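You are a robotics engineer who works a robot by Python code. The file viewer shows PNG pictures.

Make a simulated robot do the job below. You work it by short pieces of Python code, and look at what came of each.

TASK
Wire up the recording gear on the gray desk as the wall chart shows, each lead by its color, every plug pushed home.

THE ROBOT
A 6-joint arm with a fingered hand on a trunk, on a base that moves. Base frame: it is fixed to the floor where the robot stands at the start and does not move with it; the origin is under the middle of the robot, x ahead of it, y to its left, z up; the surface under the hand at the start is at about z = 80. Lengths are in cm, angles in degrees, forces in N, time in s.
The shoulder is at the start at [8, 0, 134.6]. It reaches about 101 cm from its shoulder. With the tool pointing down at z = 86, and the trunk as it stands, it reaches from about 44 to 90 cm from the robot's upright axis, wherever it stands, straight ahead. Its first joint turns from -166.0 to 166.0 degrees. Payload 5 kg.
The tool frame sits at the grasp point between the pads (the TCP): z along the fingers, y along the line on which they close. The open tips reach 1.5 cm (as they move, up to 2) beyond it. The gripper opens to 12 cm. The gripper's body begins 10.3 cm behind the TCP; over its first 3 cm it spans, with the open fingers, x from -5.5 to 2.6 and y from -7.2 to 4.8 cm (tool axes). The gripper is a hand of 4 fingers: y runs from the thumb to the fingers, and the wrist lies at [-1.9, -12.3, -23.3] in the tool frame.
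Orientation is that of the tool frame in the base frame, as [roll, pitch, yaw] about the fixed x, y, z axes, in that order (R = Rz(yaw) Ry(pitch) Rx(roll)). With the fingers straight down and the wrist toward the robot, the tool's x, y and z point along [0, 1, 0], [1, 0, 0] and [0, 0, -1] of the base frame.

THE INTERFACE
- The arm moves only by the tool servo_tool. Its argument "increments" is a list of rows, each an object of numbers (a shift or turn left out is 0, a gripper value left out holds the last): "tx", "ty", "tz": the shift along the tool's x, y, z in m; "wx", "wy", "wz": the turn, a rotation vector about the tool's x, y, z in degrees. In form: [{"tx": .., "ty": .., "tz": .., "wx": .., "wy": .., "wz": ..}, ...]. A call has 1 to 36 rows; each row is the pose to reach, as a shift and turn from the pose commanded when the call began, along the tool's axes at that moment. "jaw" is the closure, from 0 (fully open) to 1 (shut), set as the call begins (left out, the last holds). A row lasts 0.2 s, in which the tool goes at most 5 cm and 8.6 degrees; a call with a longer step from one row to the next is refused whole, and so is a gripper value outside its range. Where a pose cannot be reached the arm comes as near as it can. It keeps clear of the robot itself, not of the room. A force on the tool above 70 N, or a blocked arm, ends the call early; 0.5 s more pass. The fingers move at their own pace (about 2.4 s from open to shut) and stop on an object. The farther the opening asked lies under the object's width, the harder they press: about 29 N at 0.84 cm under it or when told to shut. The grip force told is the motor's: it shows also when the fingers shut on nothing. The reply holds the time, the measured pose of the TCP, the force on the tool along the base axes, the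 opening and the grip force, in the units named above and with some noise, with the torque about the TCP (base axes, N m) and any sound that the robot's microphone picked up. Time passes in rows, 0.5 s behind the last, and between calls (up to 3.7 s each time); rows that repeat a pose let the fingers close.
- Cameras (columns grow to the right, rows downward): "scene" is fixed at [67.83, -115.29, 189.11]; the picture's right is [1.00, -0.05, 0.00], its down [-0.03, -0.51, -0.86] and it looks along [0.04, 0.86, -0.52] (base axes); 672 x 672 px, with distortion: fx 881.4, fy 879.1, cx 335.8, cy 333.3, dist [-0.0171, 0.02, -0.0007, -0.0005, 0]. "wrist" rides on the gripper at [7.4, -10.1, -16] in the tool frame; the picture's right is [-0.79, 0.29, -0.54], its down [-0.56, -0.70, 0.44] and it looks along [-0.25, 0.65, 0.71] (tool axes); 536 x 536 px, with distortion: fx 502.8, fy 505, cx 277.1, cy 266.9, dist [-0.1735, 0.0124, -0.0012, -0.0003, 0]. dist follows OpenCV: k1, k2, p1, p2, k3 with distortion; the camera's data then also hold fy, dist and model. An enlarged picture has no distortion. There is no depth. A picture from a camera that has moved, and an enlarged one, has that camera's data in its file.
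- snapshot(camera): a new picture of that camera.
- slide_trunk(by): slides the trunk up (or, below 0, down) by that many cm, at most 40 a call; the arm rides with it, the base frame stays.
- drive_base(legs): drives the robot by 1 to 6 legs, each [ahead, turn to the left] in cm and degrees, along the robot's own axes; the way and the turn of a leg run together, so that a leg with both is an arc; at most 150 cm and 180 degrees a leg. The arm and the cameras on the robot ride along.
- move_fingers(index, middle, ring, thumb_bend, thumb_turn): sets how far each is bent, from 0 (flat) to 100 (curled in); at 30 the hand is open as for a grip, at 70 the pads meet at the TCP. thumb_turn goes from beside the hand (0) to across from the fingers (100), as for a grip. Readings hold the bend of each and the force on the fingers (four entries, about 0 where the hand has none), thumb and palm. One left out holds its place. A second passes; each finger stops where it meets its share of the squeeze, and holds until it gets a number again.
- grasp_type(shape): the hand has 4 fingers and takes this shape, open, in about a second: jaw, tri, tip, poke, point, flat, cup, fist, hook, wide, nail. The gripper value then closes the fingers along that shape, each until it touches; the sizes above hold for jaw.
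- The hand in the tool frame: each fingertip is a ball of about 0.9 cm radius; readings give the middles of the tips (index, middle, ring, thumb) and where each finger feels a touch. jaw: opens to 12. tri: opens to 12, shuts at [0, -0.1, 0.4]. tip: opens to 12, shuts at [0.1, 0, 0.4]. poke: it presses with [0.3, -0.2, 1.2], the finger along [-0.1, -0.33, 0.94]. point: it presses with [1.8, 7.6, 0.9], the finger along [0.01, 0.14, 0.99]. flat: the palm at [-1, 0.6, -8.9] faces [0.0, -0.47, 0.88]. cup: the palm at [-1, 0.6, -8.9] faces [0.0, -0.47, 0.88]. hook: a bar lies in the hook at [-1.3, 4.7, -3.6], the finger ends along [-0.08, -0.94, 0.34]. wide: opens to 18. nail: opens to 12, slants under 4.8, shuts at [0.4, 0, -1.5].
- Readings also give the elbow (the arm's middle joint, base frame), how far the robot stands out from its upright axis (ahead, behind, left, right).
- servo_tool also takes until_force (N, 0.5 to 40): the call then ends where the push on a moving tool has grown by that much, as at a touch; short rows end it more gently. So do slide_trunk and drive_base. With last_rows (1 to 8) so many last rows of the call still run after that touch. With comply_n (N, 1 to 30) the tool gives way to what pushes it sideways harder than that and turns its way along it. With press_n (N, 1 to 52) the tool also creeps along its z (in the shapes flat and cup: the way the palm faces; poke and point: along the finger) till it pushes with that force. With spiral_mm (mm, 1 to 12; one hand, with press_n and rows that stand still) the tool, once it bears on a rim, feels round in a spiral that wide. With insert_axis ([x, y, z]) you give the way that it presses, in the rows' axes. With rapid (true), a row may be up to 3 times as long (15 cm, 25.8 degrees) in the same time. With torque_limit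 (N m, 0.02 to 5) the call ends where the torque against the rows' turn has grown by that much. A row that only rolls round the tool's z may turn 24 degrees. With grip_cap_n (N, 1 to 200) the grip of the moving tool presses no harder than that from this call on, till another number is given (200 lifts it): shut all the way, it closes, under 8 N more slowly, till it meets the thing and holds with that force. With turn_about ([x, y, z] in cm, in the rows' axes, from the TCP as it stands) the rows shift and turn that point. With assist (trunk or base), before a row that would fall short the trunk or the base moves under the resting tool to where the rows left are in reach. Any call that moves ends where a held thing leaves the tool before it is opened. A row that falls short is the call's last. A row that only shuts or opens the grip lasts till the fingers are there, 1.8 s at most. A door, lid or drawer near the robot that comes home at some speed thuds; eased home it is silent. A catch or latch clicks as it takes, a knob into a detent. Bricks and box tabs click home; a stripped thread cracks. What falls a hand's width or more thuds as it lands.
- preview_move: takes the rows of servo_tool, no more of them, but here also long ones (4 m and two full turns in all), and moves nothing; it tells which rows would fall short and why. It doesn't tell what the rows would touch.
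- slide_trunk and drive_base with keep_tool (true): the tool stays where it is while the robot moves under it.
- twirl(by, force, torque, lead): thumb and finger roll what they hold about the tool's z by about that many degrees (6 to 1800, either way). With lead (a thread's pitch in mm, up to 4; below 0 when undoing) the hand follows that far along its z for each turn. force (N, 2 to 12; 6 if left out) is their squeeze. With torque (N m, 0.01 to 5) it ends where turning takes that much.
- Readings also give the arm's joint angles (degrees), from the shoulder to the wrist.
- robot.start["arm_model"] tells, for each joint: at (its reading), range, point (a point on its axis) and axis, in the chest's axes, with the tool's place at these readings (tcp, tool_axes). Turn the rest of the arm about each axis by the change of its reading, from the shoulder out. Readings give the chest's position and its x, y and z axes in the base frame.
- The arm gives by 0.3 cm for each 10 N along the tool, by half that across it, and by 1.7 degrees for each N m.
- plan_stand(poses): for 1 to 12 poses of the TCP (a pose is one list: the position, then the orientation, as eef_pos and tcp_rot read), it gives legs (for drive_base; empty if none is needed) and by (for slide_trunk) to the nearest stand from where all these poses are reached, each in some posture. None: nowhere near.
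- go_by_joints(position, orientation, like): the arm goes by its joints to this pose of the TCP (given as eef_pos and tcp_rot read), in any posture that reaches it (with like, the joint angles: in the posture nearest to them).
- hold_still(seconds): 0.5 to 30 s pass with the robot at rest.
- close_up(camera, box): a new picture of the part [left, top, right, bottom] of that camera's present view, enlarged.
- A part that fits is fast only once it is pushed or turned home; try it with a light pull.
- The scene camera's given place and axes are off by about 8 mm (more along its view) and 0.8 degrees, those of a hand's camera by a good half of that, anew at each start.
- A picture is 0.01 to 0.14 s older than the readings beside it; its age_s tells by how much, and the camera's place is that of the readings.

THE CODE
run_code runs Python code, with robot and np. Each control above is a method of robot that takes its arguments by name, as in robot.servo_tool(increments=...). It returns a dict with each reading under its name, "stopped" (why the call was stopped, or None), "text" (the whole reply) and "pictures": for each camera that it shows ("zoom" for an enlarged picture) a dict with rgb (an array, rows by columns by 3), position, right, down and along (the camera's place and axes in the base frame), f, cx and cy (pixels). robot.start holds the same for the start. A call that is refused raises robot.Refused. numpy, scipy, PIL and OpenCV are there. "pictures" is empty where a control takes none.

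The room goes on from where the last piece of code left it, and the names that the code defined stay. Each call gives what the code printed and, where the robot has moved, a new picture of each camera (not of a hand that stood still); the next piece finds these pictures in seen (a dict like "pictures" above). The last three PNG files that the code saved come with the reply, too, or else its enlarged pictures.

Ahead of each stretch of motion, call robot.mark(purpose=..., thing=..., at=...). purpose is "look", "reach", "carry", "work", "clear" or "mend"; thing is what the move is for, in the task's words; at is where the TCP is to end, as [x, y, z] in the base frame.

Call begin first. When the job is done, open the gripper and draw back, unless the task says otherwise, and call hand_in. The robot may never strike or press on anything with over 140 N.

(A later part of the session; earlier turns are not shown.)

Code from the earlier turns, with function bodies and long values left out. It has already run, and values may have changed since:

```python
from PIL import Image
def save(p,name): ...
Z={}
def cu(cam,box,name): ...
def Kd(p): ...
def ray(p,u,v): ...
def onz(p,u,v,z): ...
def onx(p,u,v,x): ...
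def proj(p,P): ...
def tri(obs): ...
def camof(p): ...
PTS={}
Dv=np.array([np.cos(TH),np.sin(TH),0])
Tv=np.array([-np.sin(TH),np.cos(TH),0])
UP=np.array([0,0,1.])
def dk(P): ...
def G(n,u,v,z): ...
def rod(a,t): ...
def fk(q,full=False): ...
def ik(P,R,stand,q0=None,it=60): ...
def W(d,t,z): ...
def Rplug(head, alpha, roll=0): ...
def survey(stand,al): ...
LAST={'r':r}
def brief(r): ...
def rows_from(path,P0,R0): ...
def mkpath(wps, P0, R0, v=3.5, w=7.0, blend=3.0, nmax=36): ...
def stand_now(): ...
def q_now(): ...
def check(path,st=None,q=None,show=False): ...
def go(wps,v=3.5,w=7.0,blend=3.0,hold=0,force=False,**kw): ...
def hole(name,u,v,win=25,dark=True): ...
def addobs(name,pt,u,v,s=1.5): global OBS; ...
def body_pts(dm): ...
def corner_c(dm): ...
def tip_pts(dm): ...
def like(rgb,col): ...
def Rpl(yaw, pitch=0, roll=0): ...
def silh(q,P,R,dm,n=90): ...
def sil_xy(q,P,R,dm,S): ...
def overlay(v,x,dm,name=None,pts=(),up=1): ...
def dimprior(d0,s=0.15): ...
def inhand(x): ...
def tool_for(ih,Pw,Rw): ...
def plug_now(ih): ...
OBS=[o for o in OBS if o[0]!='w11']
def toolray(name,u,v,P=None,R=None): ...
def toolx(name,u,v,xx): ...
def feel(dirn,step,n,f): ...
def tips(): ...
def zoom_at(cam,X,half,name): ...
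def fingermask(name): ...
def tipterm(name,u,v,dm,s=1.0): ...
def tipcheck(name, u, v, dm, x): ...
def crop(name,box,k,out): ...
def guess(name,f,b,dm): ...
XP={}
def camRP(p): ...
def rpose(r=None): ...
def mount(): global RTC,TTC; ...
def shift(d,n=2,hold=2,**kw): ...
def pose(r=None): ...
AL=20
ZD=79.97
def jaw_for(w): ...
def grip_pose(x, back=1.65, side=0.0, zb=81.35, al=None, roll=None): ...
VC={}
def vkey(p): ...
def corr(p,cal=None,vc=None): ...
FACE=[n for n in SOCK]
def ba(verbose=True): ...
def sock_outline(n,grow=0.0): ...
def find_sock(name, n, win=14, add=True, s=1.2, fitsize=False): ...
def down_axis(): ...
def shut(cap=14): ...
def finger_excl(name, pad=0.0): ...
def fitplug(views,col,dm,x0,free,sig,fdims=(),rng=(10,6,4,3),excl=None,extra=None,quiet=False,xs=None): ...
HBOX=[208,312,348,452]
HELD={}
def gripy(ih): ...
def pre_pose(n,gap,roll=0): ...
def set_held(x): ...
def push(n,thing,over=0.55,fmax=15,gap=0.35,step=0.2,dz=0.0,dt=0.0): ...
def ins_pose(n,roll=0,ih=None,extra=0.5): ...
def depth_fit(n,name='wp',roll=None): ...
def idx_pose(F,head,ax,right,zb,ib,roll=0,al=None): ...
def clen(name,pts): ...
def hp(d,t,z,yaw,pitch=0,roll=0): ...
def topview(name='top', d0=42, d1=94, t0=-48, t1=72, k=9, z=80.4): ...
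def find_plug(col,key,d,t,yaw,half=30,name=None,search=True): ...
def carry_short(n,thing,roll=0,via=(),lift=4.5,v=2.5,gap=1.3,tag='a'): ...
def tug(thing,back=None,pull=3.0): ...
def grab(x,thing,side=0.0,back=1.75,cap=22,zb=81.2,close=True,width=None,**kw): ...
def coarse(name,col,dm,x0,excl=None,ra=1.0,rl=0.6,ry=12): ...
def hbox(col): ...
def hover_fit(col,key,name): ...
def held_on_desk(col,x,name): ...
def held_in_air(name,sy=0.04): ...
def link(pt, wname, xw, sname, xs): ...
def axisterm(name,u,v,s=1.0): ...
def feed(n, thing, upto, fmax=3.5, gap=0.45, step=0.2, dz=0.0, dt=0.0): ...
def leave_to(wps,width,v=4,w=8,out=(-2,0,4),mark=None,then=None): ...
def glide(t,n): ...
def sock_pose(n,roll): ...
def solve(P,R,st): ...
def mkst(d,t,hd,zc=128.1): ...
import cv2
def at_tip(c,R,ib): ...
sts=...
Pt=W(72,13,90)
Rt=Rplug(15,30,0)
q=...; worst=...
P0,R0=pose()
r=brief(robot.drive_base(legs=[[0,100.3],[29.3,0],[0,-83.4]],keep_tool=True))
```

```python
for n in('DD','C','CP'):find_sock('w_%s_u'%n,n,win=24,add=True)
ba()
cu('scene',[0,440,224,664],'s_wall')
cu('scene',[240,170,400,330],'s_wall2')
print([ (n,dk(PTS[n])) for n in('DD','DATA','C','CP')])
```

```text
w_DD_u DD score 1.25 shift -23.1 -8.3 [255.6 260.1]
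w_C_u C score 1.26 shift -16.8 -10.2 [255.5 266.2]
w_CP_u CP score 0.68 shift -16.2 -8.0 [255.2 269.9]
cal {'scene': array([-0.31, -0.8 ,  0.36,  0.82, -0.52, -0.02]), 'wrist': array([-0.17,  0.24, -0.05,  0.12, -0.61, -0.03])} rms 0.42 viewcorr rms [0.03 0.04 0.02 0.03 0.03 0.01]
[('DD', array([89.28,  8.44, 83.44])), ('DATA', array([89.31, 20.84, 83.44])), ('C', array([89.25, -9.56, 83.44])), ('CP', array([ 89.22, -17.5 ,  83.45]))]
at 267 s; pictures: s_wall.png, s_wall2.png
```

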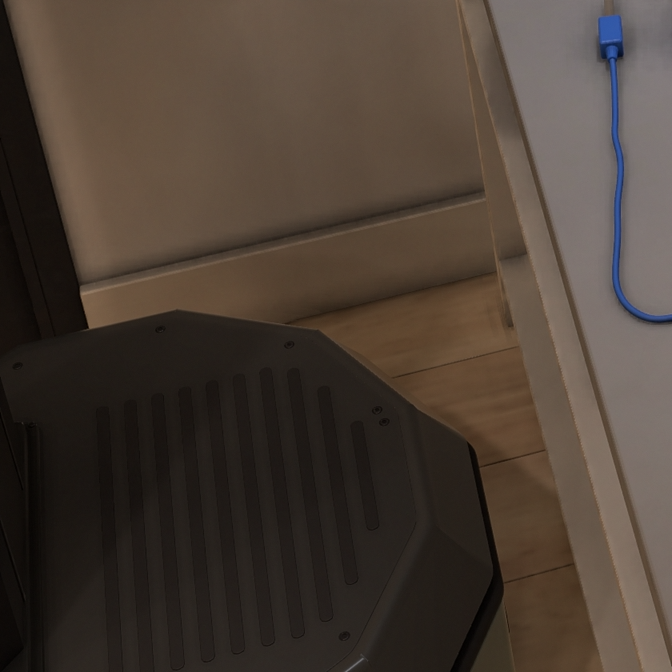

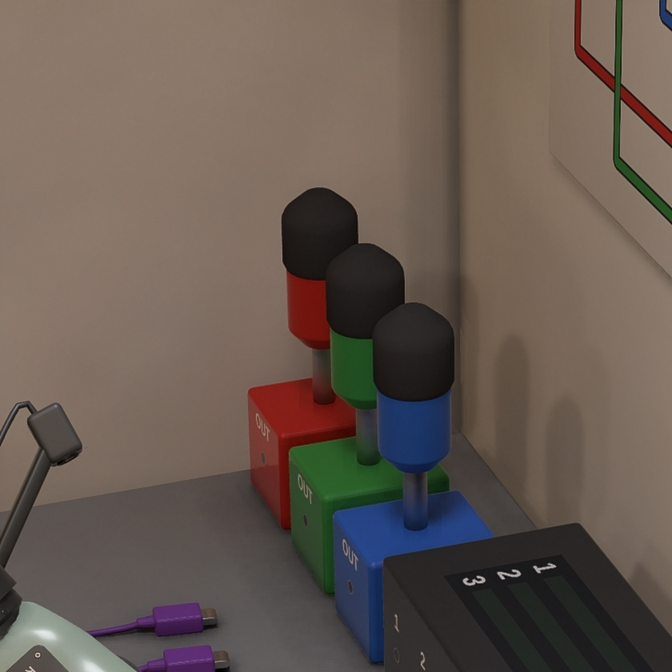

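```python
for uv in[(300,317),(400,295),(490,273)]:print(dk(G('s_wall',*uv,0)))
for uv in[(508,333)]:print('leg',dk(G('s_wall',*uv,0)))
for uv in[(10,511),(240,472),(461,432),(530,520)]:print('desk',dk(G('s_wall2',*uv,ZD)))
for a,n,u,v,s in OBS:
    if n in FACE and camof(Z[a])=='wrist':
        q=corr(Z[a]);e=proj(q,PTS[n])[0]-[u,v];d=(PTS[n]-q['position'])@q['along'];print(a,n,(e*d/q['f']).round(3),'vc',VC.get(vkey(Z[a])).round(2),'dist',round(d))
```

```text
[26.63 73.98  0.  ]
[36.49 73.64 -0.  ]
[45.59 73.65  0.  ]
leg [45.84 64.69  0.  ]
desk [74.44 68.56 79.97]
desk [89.34 68.46 79.97]
desk [104.28  68.69  79.97]
desk [104.24  56.16  79.97]
w4 A [ 0. -0.] vc [ 0.01  0.02  0.    0.02 -0.    0.  ] dist 28
w4 B [0. 0.] vc [ 0.01  0.02  0.    0.02 -0.    0.  ] dist 30
w4 C [0.01 0.  ] vc [ 0.01  0.02  0.    0.02 -0.    0.  ] dist 32
w2 A [-0.01  0.  ] vc [-0.01 -0.03  0.01 -0.01  0.    0.  ] dist 55
w2 B [-0.02  0.  ] vc [-0.01 -0.03  0.01 -0.01  0.    0.  ] dist 57
w2 C [-0.02  0.  ] vc [-0.01 -0.03  0.01 -0.01  0.    0.  ] dist 59
w2 DD [-0.01 -0.01] vc [-0.01 -0.03  0.01 -0.01  0.    0.  ] dist 51
w8 A [ 0.01 -0.01] vc [ 0.01  0.01  0.01  0.01 -0.02  0.  ] dist 24
w8 B [-0.01 -0.  ] vc [ 0.01  0.01  0.01  0.01 -0.02  0.  ] dist 26
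w8 C [-0. -0.] vc [ 0.01  0.01  0.01  0.01 -0.02  0.  ] dist 27
w9 CP [ 0.01 -0.  ] vc [ 0.01  0.01  0.01  0.01 -0.02  0.  ] dist 30
w9 CM [-0.  0.] vc [ 0.01  0.01  0.01  0.01 -0.02  0.  ] dist 31
w9 CV [-0.    0.01] vc [ 0.01  0.01  0.01  0.01 -0.02  0.  ] dist 33
w13 A [-0.  0.] vc [ 0.03 -0.03  0.01 -0.03 -0.04 -0.  ] dist 18
w13 B [-0.01 -0.01] vc [ 0.03 -0.03  0.01 -0.03 -0.04 -0.  ] dist 21
w13 C [-0.01 -0.02] vc [ 0.03 -0.03  0.01 -0.03 -0.04 -0.  ] dist 25
w26 CP [0.01 0.  ] vc [-0.02 -0.04 -0.03 -0.03  0.03 -0.02] dist 29
w26 CM [ 0. -0.] vc [-0.02 -0.04 -0.03 -0.03  0.03 -0.02] dist 30
w26 CV [ 0. -0.] vc [-0.02 -0.04 -0.03 -0.03  0.03 -0.02] dist 32
w27 MV [-0. -0.] vc [-0.02 -0.04 -0.03 -0.03  0.03 -0.02] dist 35
w28 C [-0.02  0.01] vc [-0.02 -0.04 -0.03 -0.03  0.03 -0.02] dist 26
w1 LINE [ 0. -0.] vc [-0.01 -0.03  0.01 -0.01  0.    0.  ] dist 44
w1 DATA [ 0.01 -0.  ] vc [-0.01 -0.03  0.01 -0.01  0.    0.  ] dist 46
w1 POW [ 0. -0.] vc [-0.01 -0.03  0.01 -0.01  0.    0.  ] dist 48
w37 MB [ 0.   -0.01] vc [ 0.05  0.   -0.01  0.   -0.04 -0.01] dist 33
w37 MG [-0.01 -0.01] vc [ 0.05  0.   -0.01  0.   -0.04 -0.01] dist 35
w_C_n C [ 0. -0.] vc [ 0.02 -0.05  0.01 -0.04 -0.06  0.03] dist 18
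w_CP_n CP [-0.01  0.  ] vc [ 0.02 -0.05  0.01 -0.04 -0.06  0.03] dist 24
w_DD_t DD [-0.01 -0.  ] vc [-0.02  0.03  0.03  0.01  0.01 -0.01] dist 33
w_C_t C [0.01 0.  ] vc [-0.02  0.03  0.03  0.01  0.01 -0.01] dist 43
w_DD_u DD [0.01 0.  ] vc [-0.04  0.1  -0.02  0.06  0.04  0.02] dist 32
w_C_u C [-0.01  0.01] vc [-0.04  0.1  -0.02  0.06  0.04  0.02] dist 43
w_CP_u CP [ 0.01 -0.01] vc [-0.04  0.1  -0.02  0.06  0.04  0.02] dist 48
at 267 s; pictures: none, as the robot has not moved
```

```python
x=XP['p1'].copy();xh=x.copy();xh[3]=-3
Ph,Rh=grip_pose(xh,1.8,-0.2,82.9,roll=-3)
print('wrist',dk(Ph+Rh@[-1.9,-12.3,-23.3]),'cam',dk(Ph+Rh@[7.4,-10.1,-16]))
robot.mark(purpose='reach',thing='purple lead',at=[float(a) for a in Ph])
r=go([(W(77,42,87.5),Rplug(2,23,-1)),(Ph+[0,0,2.0],Rh),(Ph,Rh)],v=4,w=7,blend=2,hold=1,jaw=jaw_for(2.7));tips()
hover_fit('purple','p1','h_p1')
```

```text
wrist [ 70.89  65.05 101.88] cam [81.98 62.07 98.32]
t 270.3 stop: None | DTz [79.92 51.09 81.17] rot [176.4, -19.9, 15.0] | F(DTz) [-0.8  1.5  0. ] w 2.72 gf 0.0 q [-36.9, 42.7, 0.0, 55.1, -44.5, -107.0, 125.4]
   > joints allow a turn about the tool's z of: [40.0, -290.0]
tips [[79.6, 48.92, 82.7], [79.67, 53.68, 82.75]] [0.39, 2.28, -1.4] [0.33, -2.46, -1.76] [0.0, 0.0, 0.0, 0.0, 0.1, 0.0]
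fit [81.51 51.01 80.52 -8.29  0.    0.  ] {} n [55] med 0.28 sd [0.01, 0.01, 0.43]
moved by [ 0.02 -0.03  0.   -0.69  0.    0.  ]
at 270 s; pictures: scene, wrist, h_p1.png, h_p1_o.png
```

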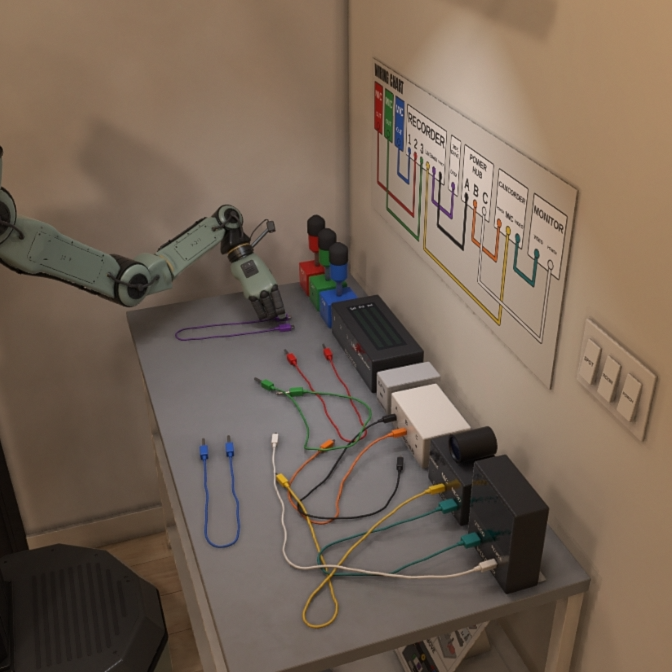

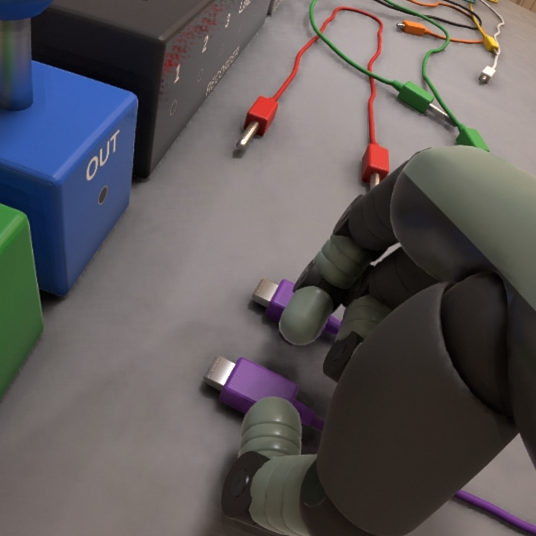

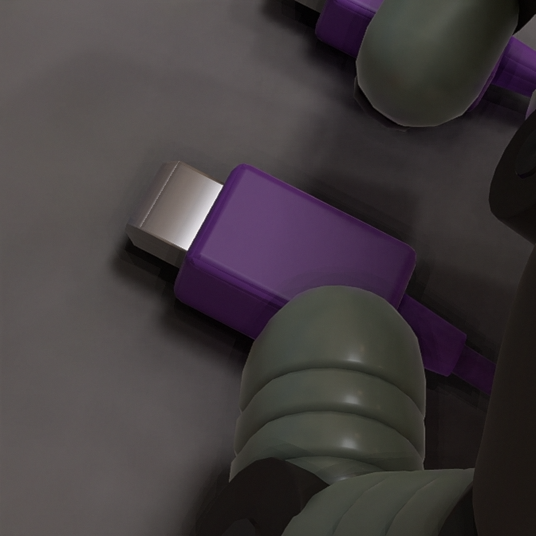

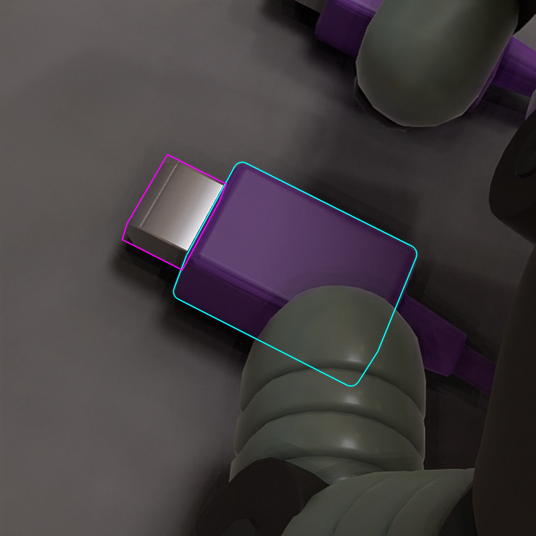

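```python
for n in('MB','R1','R2'):
    zoom_at('wrist',PTS[n],45,'w_%s_p'%n);find_sock('w_%s_p'%n,n,win=24,add=False)
x=XP['p1'];F=W(*x[:3]);ib=LAST['r']['fingertips'][0]
def ip(right,zb,roll,hd=-3.5,ax=-1.78):
    R=Rplug(hd,AL,roll);c=F+Rpl(x[3])@[ax,-right,0];c[2]=zb;return c-R@np.array(ib),R
wp=[ip(2.05,81.7,-4),ip(1.15,81.55,-3.5),ip(1.12,81.2,-1.5)]
print([dk(p+R@[-1.9,-12.3,-23.3]) for p,R in wp])
robot.mark(purpose='reach',thing='purple lead',at=[float(a) for a in wp[-1][0]])
r=go(wp,v=0.35,w=2,blend=0.15,until_force=4);tips()
cu('wrist',[170,270,380,480],'wp')
```

```text
w_MB_p MB score 0.39 shift 4.9 15.2 [281.2 291.3]
w_R1_p R1 score 0.44 shift 5.5 11.8 [281.6 291.5]
w_R2_p R2 score 0.33 shift 4.0 11.0 [281.  289.8]
[array([ 70.8 ,  65.72, 100.43]), array([ 70.92,  66.45, 100.42]), array([ 70.89,  65.81, 100.61])]
t 272.4 stop: None | DTz [79.96 52.5  79.82] rot [178.5, -20.2, 13.8] | F(DTz) [-0.35  0.21 -1.3 ] w 2.72 gf 0.0 q [-37.4, 43.7, 0.0, 51.7, -42.4, -104.9, 128.9]
   > joints allow a turn about the tool's z of: [40.0, -290.0]
tips [[79.64, 50.22, 81.29], [79.75, 54.97, 81.49]] [0.39, 2.28, -1.4] [0.33, -2.46, -1.76] [0.1, 0.0, 0.0, 0.0, 0.0, 0.0]
at 272 s; pictures: scene, wrist, w_R1_p.png, w_R2_p.png, wp.png
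```

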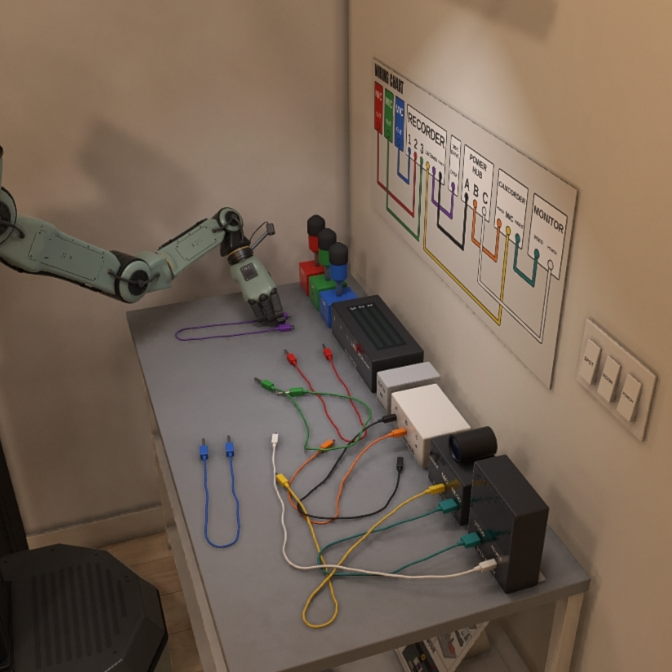

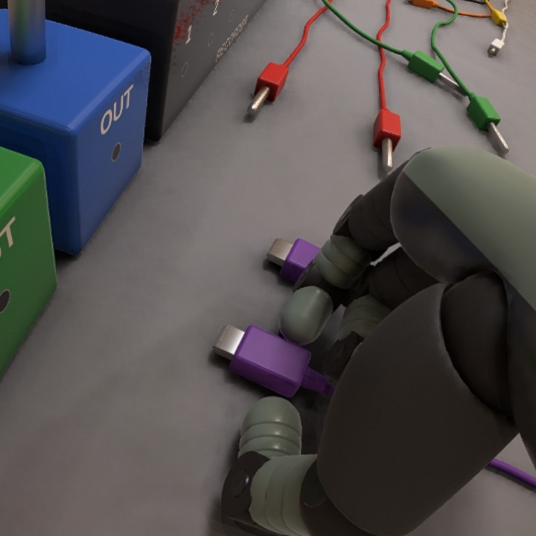

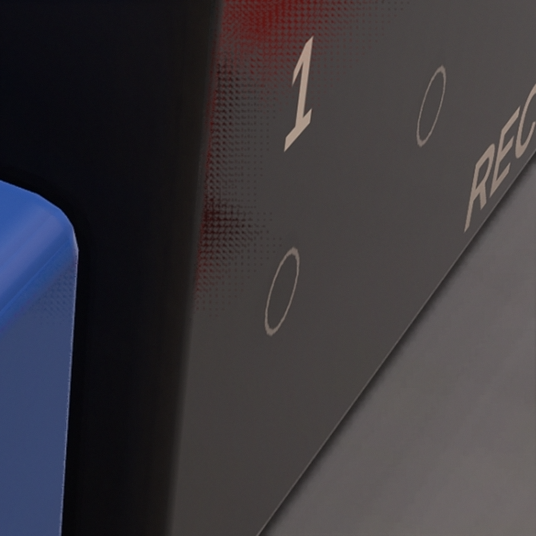

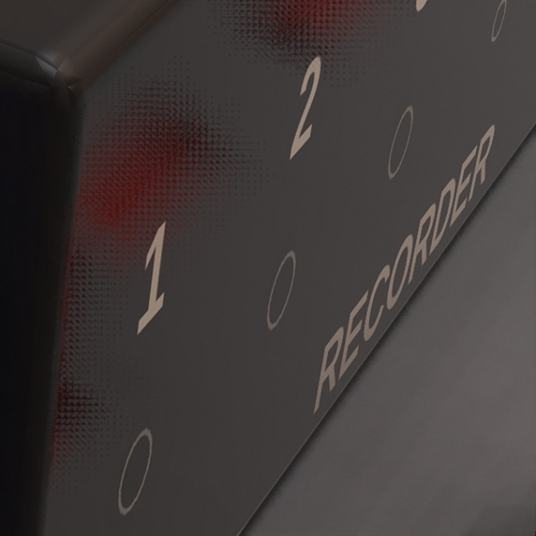

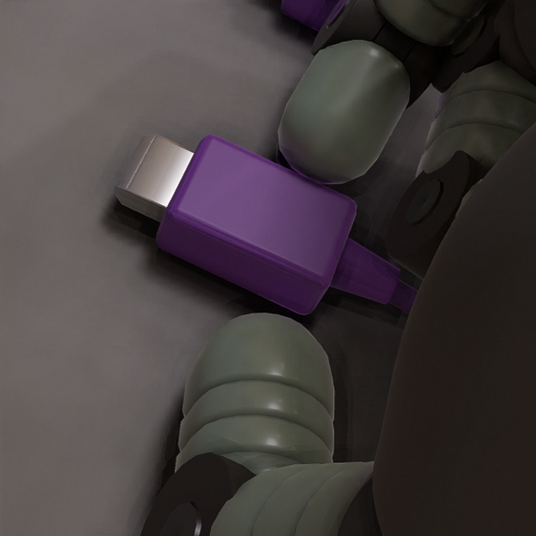

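```python
for n in('MB','R1','R2'):find_sock('w_%s_p'%n,n,win=24,add=True)
robot.mark(purpose='reach',thing='purple lead',at=[float(a) for a in pose()[0]])
r=brief(robot.servo_tool(increments=[dict(tx=0)]*2,press_n=3,insert_axis=down_axis()));tips()
shut(24)
P,R=pose();c=dk(P+R@(0.5*(np.array(LAST['r']['fingertips'][0])+np.array(LAST['r']['fingertips'][3]))))
xg=held_on_desk('purple',[c[0]+1.8,c[1]-0.1,80.55,-2,0,0],'hd_p1')
```

```text
w_MB_p MB score 0.39 shift 4.9 15.2 [281.2 291.3]
w_R1_p R1 score 0.44 shift 5.5 11.8 [281.6 291.5]
w_R2_p R2 score 0.33 shift 4.0 11.0 [281.  289.8]
t 273.0 stop: None | DTz [79.91 52.38 79.47] rot [178.5, -20.2, 13.8] | F(DTz) [-0.01  0.32 -0.4 ] w 2.72 gf 0.1 q [-37.4, 43.7, 0.0, 51.1, -42.3, -104.6, 129.2]
   > mean force: [-0.26, 0.02, 0.55]
   > joints allow a turn about the tool's z of: [40.0, -290.0]
tips [[79.65, 50.25, 80.98], [79.77, 54.99, 81.18]] [0.39, 2.28, -1.4] [0.33, -2.46, -1.76] [0.2, 0.1, 0.1, 0.0, 0.0, 0.0]
t 275.4 stop: None | DTz [79.92 52.5  79.37] rot [178.4, -20.3, 13.8] | F(DTz) [0.04 0.82 3.  ] w 1.18 gf 23.7 q [-37.4, 43.8, 0.0, 50.8, -42.3, -104.4, 129.4]
   > mean force: [-0.14, 0.08, 3.84]
   > touch: [[0.13, 0.67, -0.98], -, -, [-0.05, -0.98, -1.14]]
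   > joints allow a turn about the tool's z of: [40.0, -290.0]
tips [[79.74, 51.03, 81.01], [79.74, 54.36, 81.1]] [0.45, 1.46, -1.49] [0.32, -1.86, -1.72] [20.8, 0.1, 0.0, 0.0, 20.9, 0.0]
touch [[79.66, 51.81, 80.4], None, None, [79.54, 53.47, 80.45]]
fit [81.77 52.53 80.55  0.23 -0.13  0.09] {'L': 2.734, 'w': 1.753, 'h': 1.161} n [40] med 0.21 sd [0.01, 0.02, 0.02, 0.81, 0.64, 1.99, 0.01, 0.01, 0.02]
in hand [ 2.12 -0.18 -0.42] touch [[0.13, 0.67, -0.98], None, None, [-0.05, -0.98, -1.14]]
at 275 s; pictures: scene, wrist, hd_p1.png, hd_p1_o.png
```

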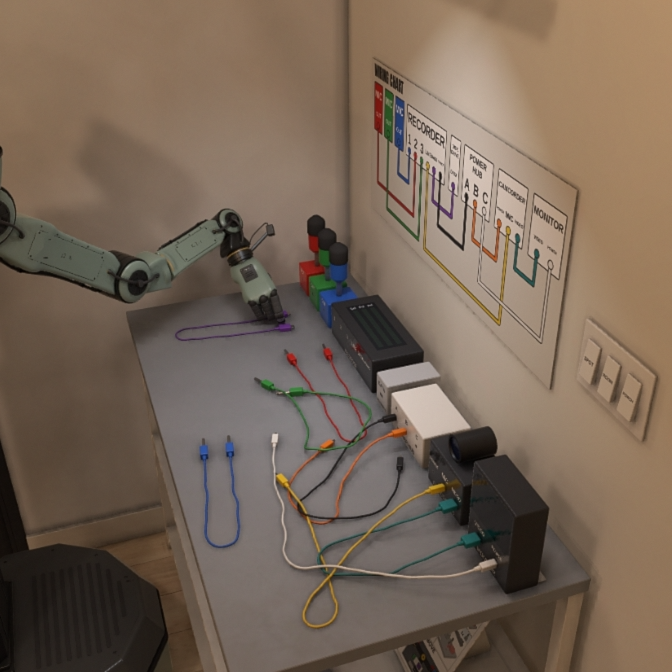

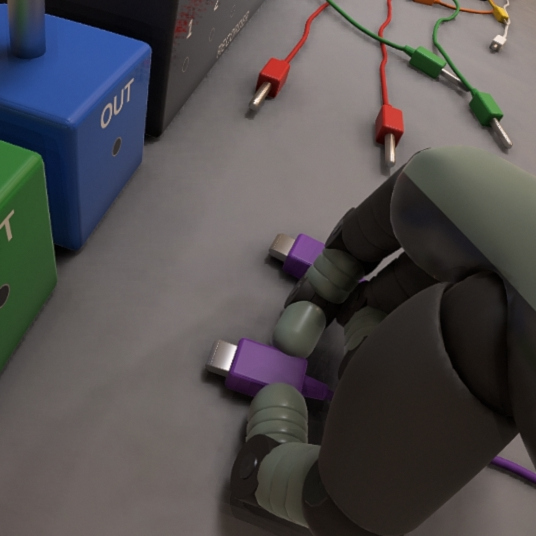

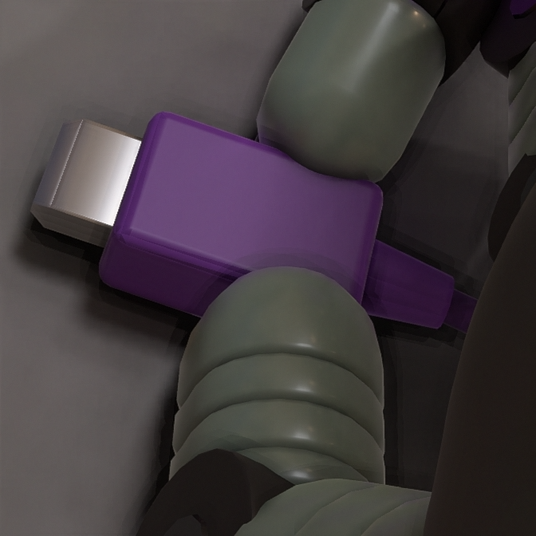

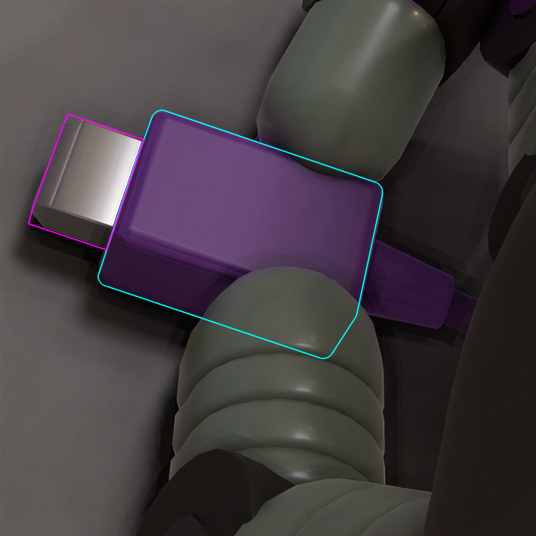

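```python
def carry(n,thing,roll=0,via=(),lift=4.5,v=3.0,gap=2.2,tag='a',near=(3.0,2.5)):
    Pt,Rt=pre_pose(n,gap,roll);P0,R0=pose()
    robot.mark(purpose='carry',thing=thing,at=[float(a) for a in Pt])
    go([(P0+[0,0,lift],R0)]+list(via)+[(Pt-near[0]*Dv+[0,0,near[1]],Rt),(Pt,Rt)],v=v,w=7.5,blend=2.5,hold=1);tips()
    return look(n,tag)
def look(n,tag='a'):
    xg=held_in_air('air_'+n+tag);zoom_at('scene',PTS[n]-1.5*Dv,30,'sc_'+n+tag);overlay('sc_'+n+tag,xg,HELD['dm'],pts=[PTS[n]]);print('socket',dk(PTS[n]));return xg
xg=carry('DD','purple lead, disk drive DATA',0,via=[hp(82,38,95,-8,12,0),hp(82,16,94,-10,10,0)],lift=5,near=(1.5,3.0))
```

```text
t 280.2 stop: None | DTz [84.37  8.37 82.07] rot [178.5, -19.9, 13.5] | F(DTz) [-0.39  0.43  0.9 ] w 1.13 gf 23.6 q [4.5, 30.4, 0.0, 79.7, -37.7, -89.0, 88.4]
   > touch: [[0.06, 0.75, -0.98], -, -, [0.05, -1.04, -1.19]]
   > joints allow a turn about the tool's z of: [90.0, -240.0]
tips [[84.28, 6.87, 83.6], [84.22, 10.21, 83.74]] [0.5, 1.47, -1.42] [0.32, -1.86, -1.72] [20.0, 0.0, 0.0, 0.1, 20.1, 0.0]
touch [[84.06, 7.59, 83.02], None, None, [84.1, 9.39, 83.17]]
fit [86.29  8.3  83.13 -1.66  0.03 -0.02] {} n [45] med 0.35 sd [0.01, 0.03, 0.05, 0.6, 0.96, 1.5]
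expected [86.24  8.38 83.17  0.03 -0.5   0.17]
socket [89.28  8.44 83.44]
at 280 s; pictures: scene, wrist, air_DDa_o.png, sc_DDa.png, sc_DDa_o.png
```

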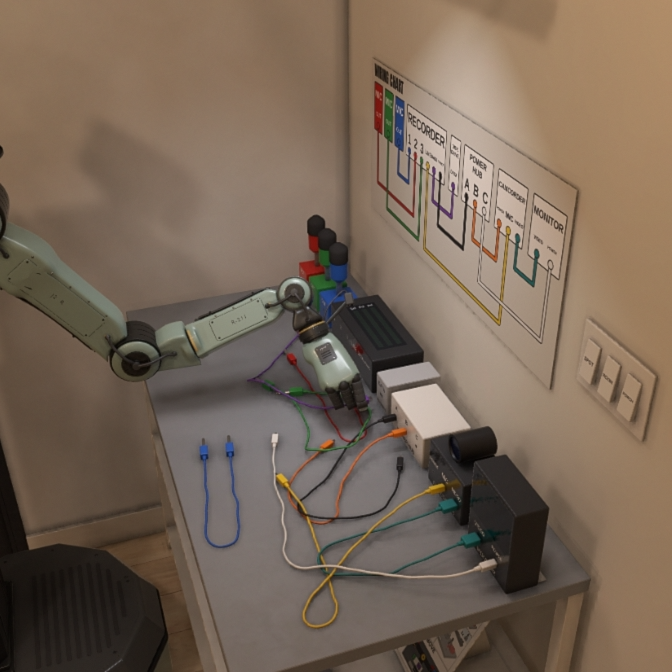

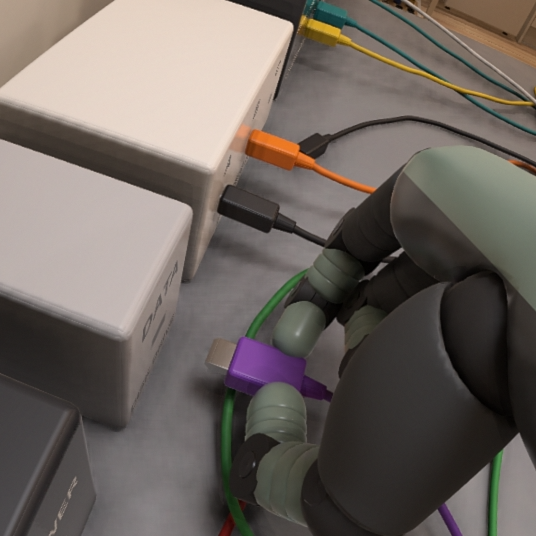

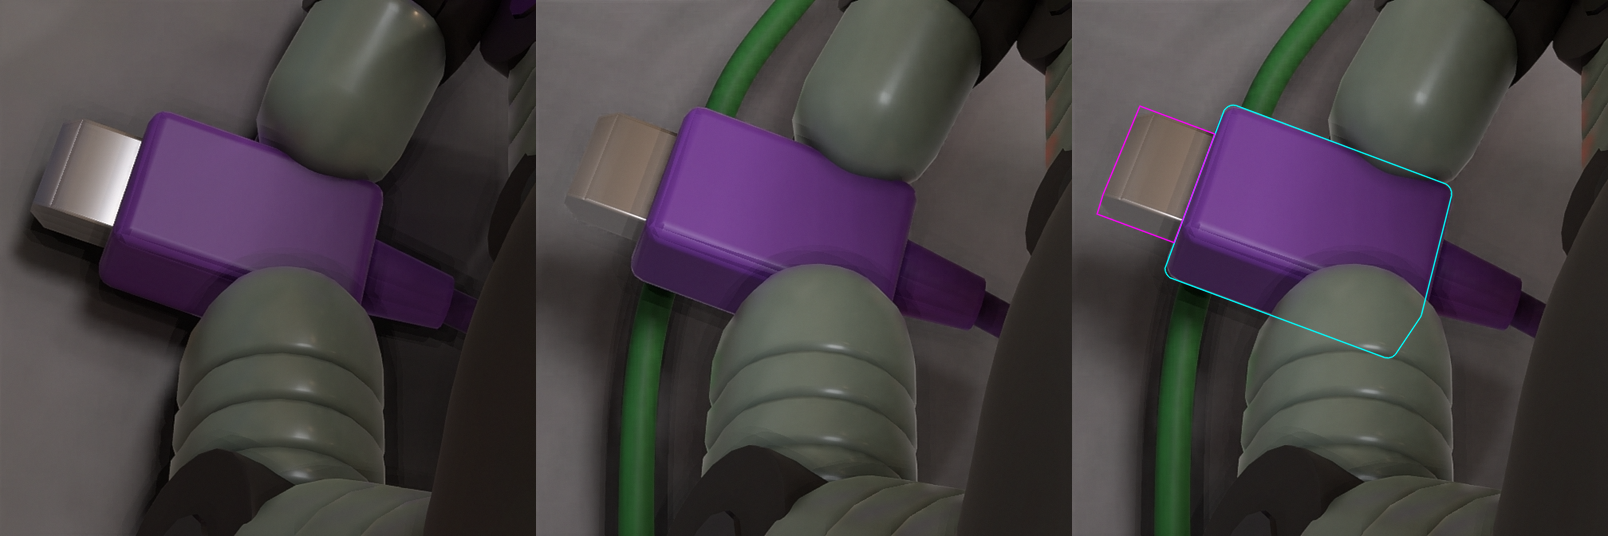

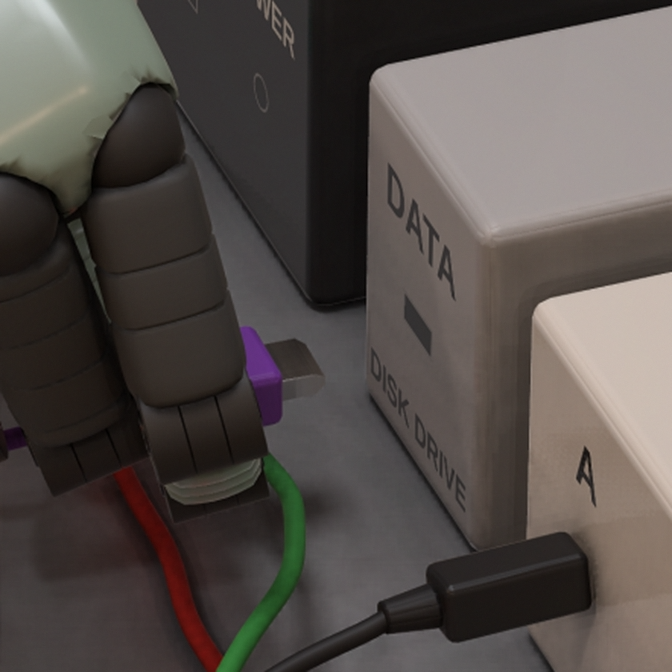

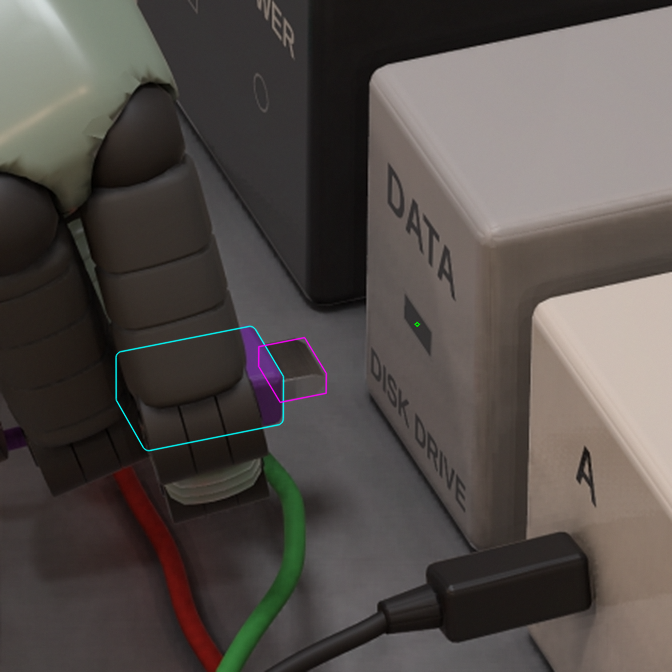

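```python
def sock_check(n,tag='a',half=40):
    nm='w_%s_%s'%(n,tag);zoom_at('wrist',PTS[n],half,nm);q=corr(Z[nm]);im=np.ascontiguousarray(Z[nm]['rgb'].copy())
    X,o=sock_outline(n);uv=proj(q,o);
    for p in uv:cv2.circle(im,(int(round(p[0])),int(round(p[1]))),1,(0,255,0),-1)
    Image.fromarray(im).save(nm+'_o.png');return nm
nm=sock_check('DD')
print(proj(corr(Z[nm]),PTS['DD']))
```

```text
[[277.46 263.75]]
at 280 s; pictures: w_DD_a.png, w_DD_a_o.png
```

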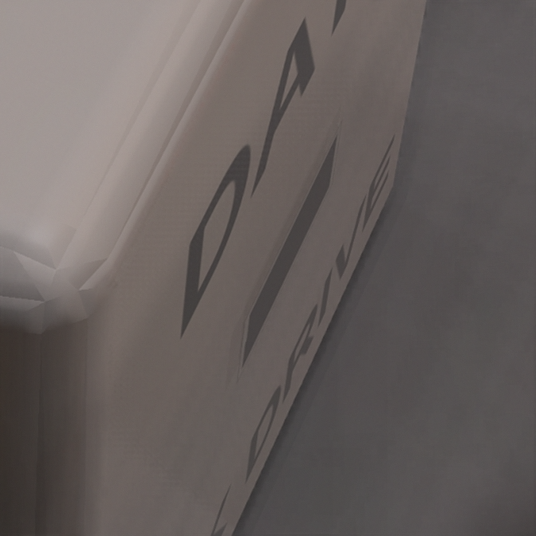

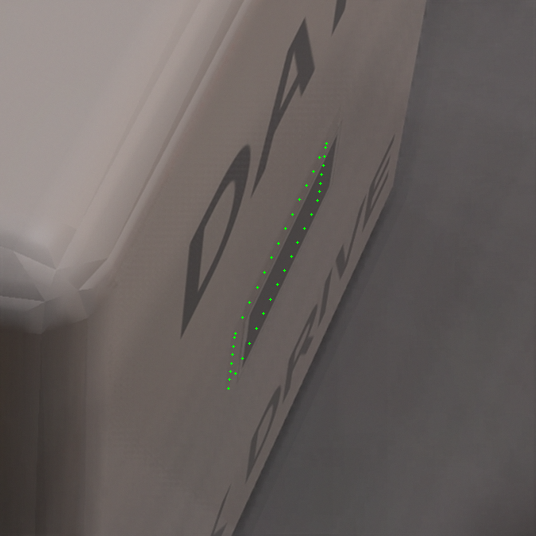

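```python
S=G(nm,289,250,PTS['DD'][2]);print(dk(S),dk(PTS['DD']))
addobs(nm,'DD',289,250,2.0)
dt=0.7*(dk(S)[1]-dk(PTS['DD'])[1])
r,g=feed('DD','purple lead, disk drive DATA',0.3,fmax=4,dt=dt)
cu('wrist',[150,290,350,470],'wp');zoom_at('scene',PTS['DD']-1.0*Dv,22,'sc')
```

```text
[89.26  8.33 83.44] [89.28  8.44 83.44]
t 283.1 stop: stopped in row 12: the force on the tool changed by as much as was asked; the commanded pose now lies on the row's line, as far along as the tool got | DTz [86.65  8.36 82.39] rot [178.3, -20.3, 15.2] | F(DTz) [0.02 1.46 0.1 ] w 1.14 gf 24.2 q [4.5, 33.1, 0.0, 75.1, -37.3, -86.3, 88.5]
   > touch: [[0.21, 0.67, -1.05], -, -, [0.1, -1.1, -1.22]]
   > joints allow a turn about the tool's z of: [70.0, -200.0]
   > stopped in row 12: the force on the tool changed by as much as was asked; the commanded pose now lies on the row's line, as far along as the tool got
plug if rigid [88.57  8.43 83.39 -0.05  0.52 -0.14] socket [89.28  8.44 83.44] gap 0.71
at 283 s; pictures: scene, wrist, wp.png, sc.png
```

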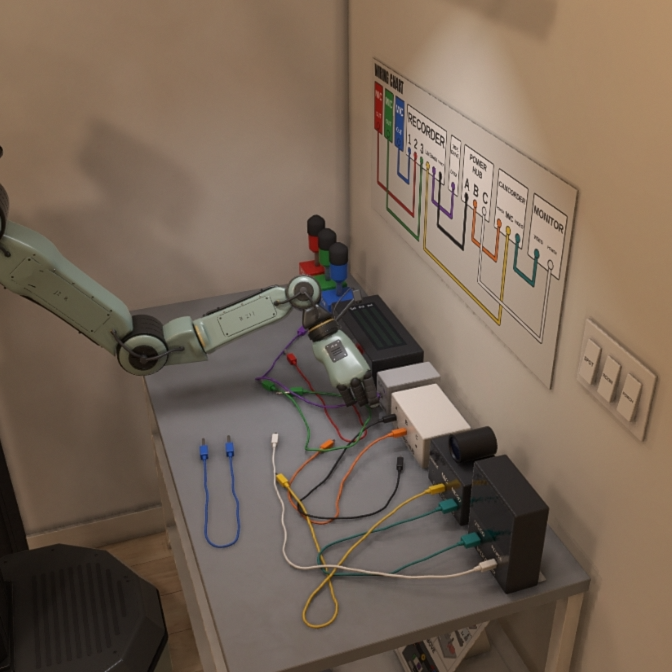

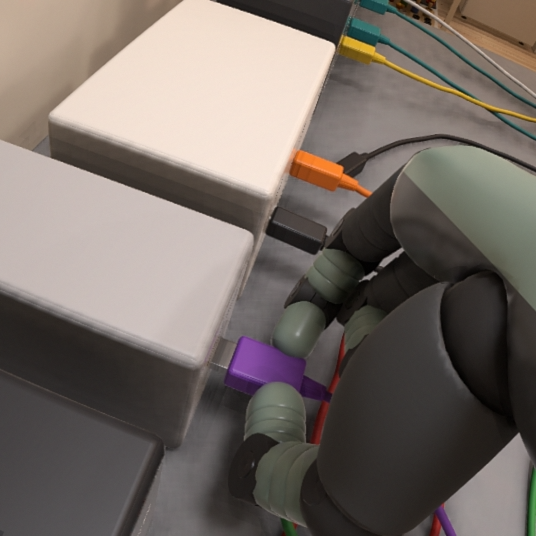

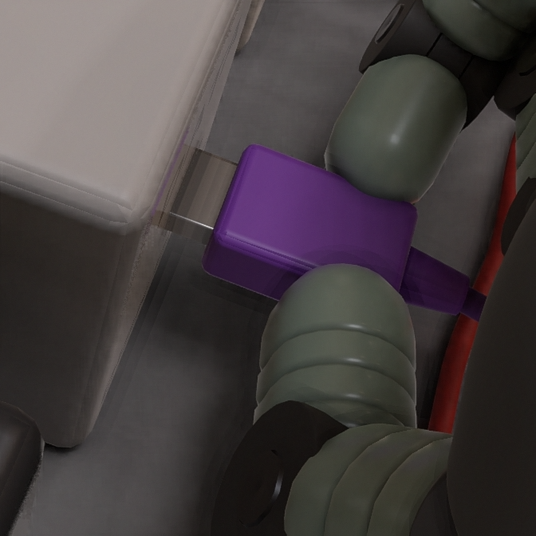

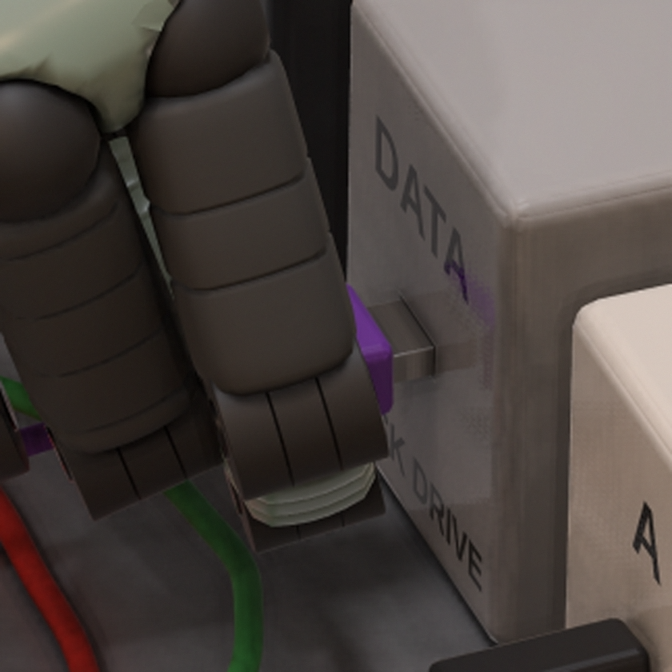

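```python
def home(thing,g,over=0.9,fmax=18,lat=(0,0)):
    robot.mark(purpose='work',thing=thing,at=[float(a) for a in pose()[0]+g*Dv])
    d=g+over;r=shift(d*Dv+lat[0]*Tv+lat[1]*UP,min(36,int(np.ceil(d/0.2))),0,until_force=fmax);tips();x=plug_now(HELD['ih']);print('plug if rigid',x)
    return 'snap' in r['text']
ok=home('purple lead, disk drive DATA',g)
cu('wrist',[150,290,350,470],'wp');zoom_at('scene',PTS['DD']-1.0*Dv,22,'sc')
```

```text
t 285.4 stop: None | DTz [87.78  8.44 82.49] rot [178.3, -20.3, 15.0] | F(DTz) [-15.47   2.06   1.4 ] w 1.21 gf 23.5 q [4.4, 35.1, 0.0, 71.5, -37.5, -85.2, 89.7]
   > touch: [[0.13, 0.85, -1.1], -, -, [-0.13, -1.0, -1.27]]
   > joints allow a turn about the tool's z of: [60.0, -190.0]
   > heard: snap
tips [[87.74, 6.98, 84.09], [87.41, 10.08, 84.14]] [0.54, 1.41, -1.51] [0.15, -1.67, -1.8] [20.5, 0.1, 0.0, 0.1, 22.8, 0.0]
touch [[87.52, 7.53, 83.54], None, None, [87.3, 9.39, 83.56]]
plug if rigid [89.72  8.39 83.53 -0.32  0.49 -0.2 ]
at 285 s; pictures: scene, wrist, wp.png, sc.png
```

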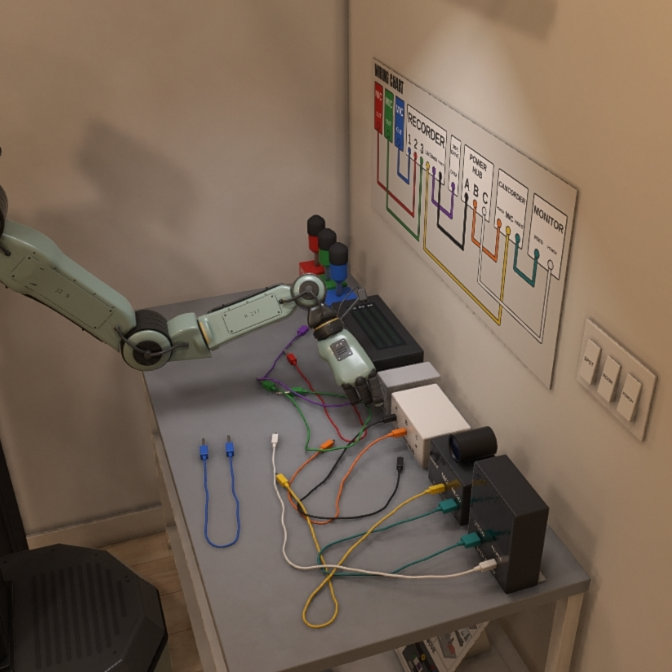

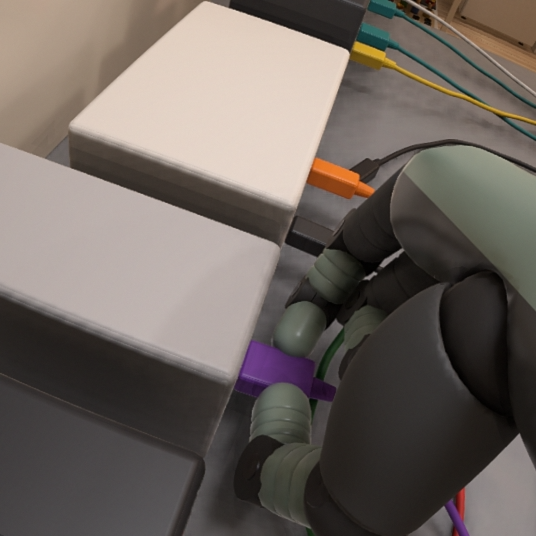

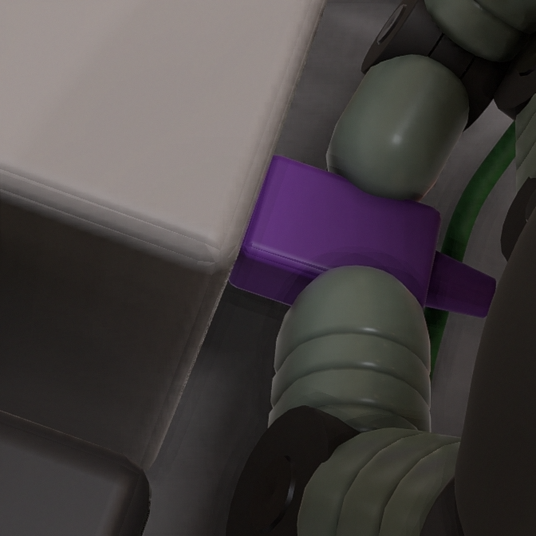

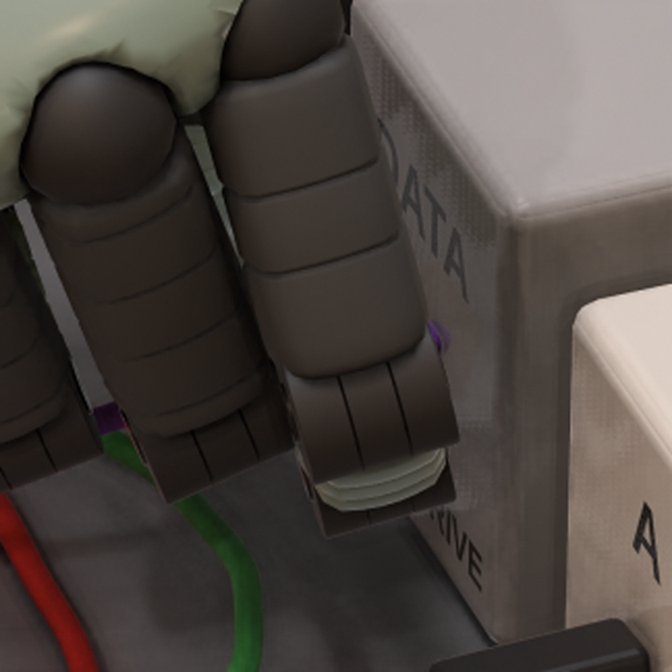

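```python
r=tug('purple lead');tips();print(plug_now(HELD['ih']))
p=dk(onz(corr(robot.snapshot(camera='scene')['pictures']['scene']),306,326,80.6));print(p)
x=find_plug('purple','p2',p[0],p[1],35)
```

```text
t 286.6 stop: None | DTz [87.65  8.36 82.46] rot [178.6, -19.9, 15.1] | F(DTz) [ 6.73  0.16 -0.9 ] w 1.12 gf 24.2 q [4.4, 34.6, 0.0, 72.9, -37.2, -85.9, 88.9]
   > mean force: [5.14, 1.31, -1.02]
   > touch: [[0.31, 0.91, -1.14], -, -, [0.12, -1.01, -1.52]]
   > joints allow a turn about the tool's z of: [70.0, -190.0]
tips [[87.64, 6.98, 83.95], [87.38, 10.15, 83.99]] [0.55, 1.43, -1.38] [0.23, -1.73, -1.62] [19.7, 0.1, 0.0, 0.1, 19.6, 0.0]
touch [[87.52, 7.5, 83.63], None, None, [87.28, 9.43, 83.87]]
[89.56  8.43 83.51 -0.09  0.25  0.03]
[84.44 45.12 80.6 ]
fit [84.1  44.53 80.55 46.4   0.    0.  ] {} n [79] med 0.24 sd [0.01, 0.02, 0.55]
at 287 s; pictures: scene, wrist, s_p2.png, s_p2_o.png
```

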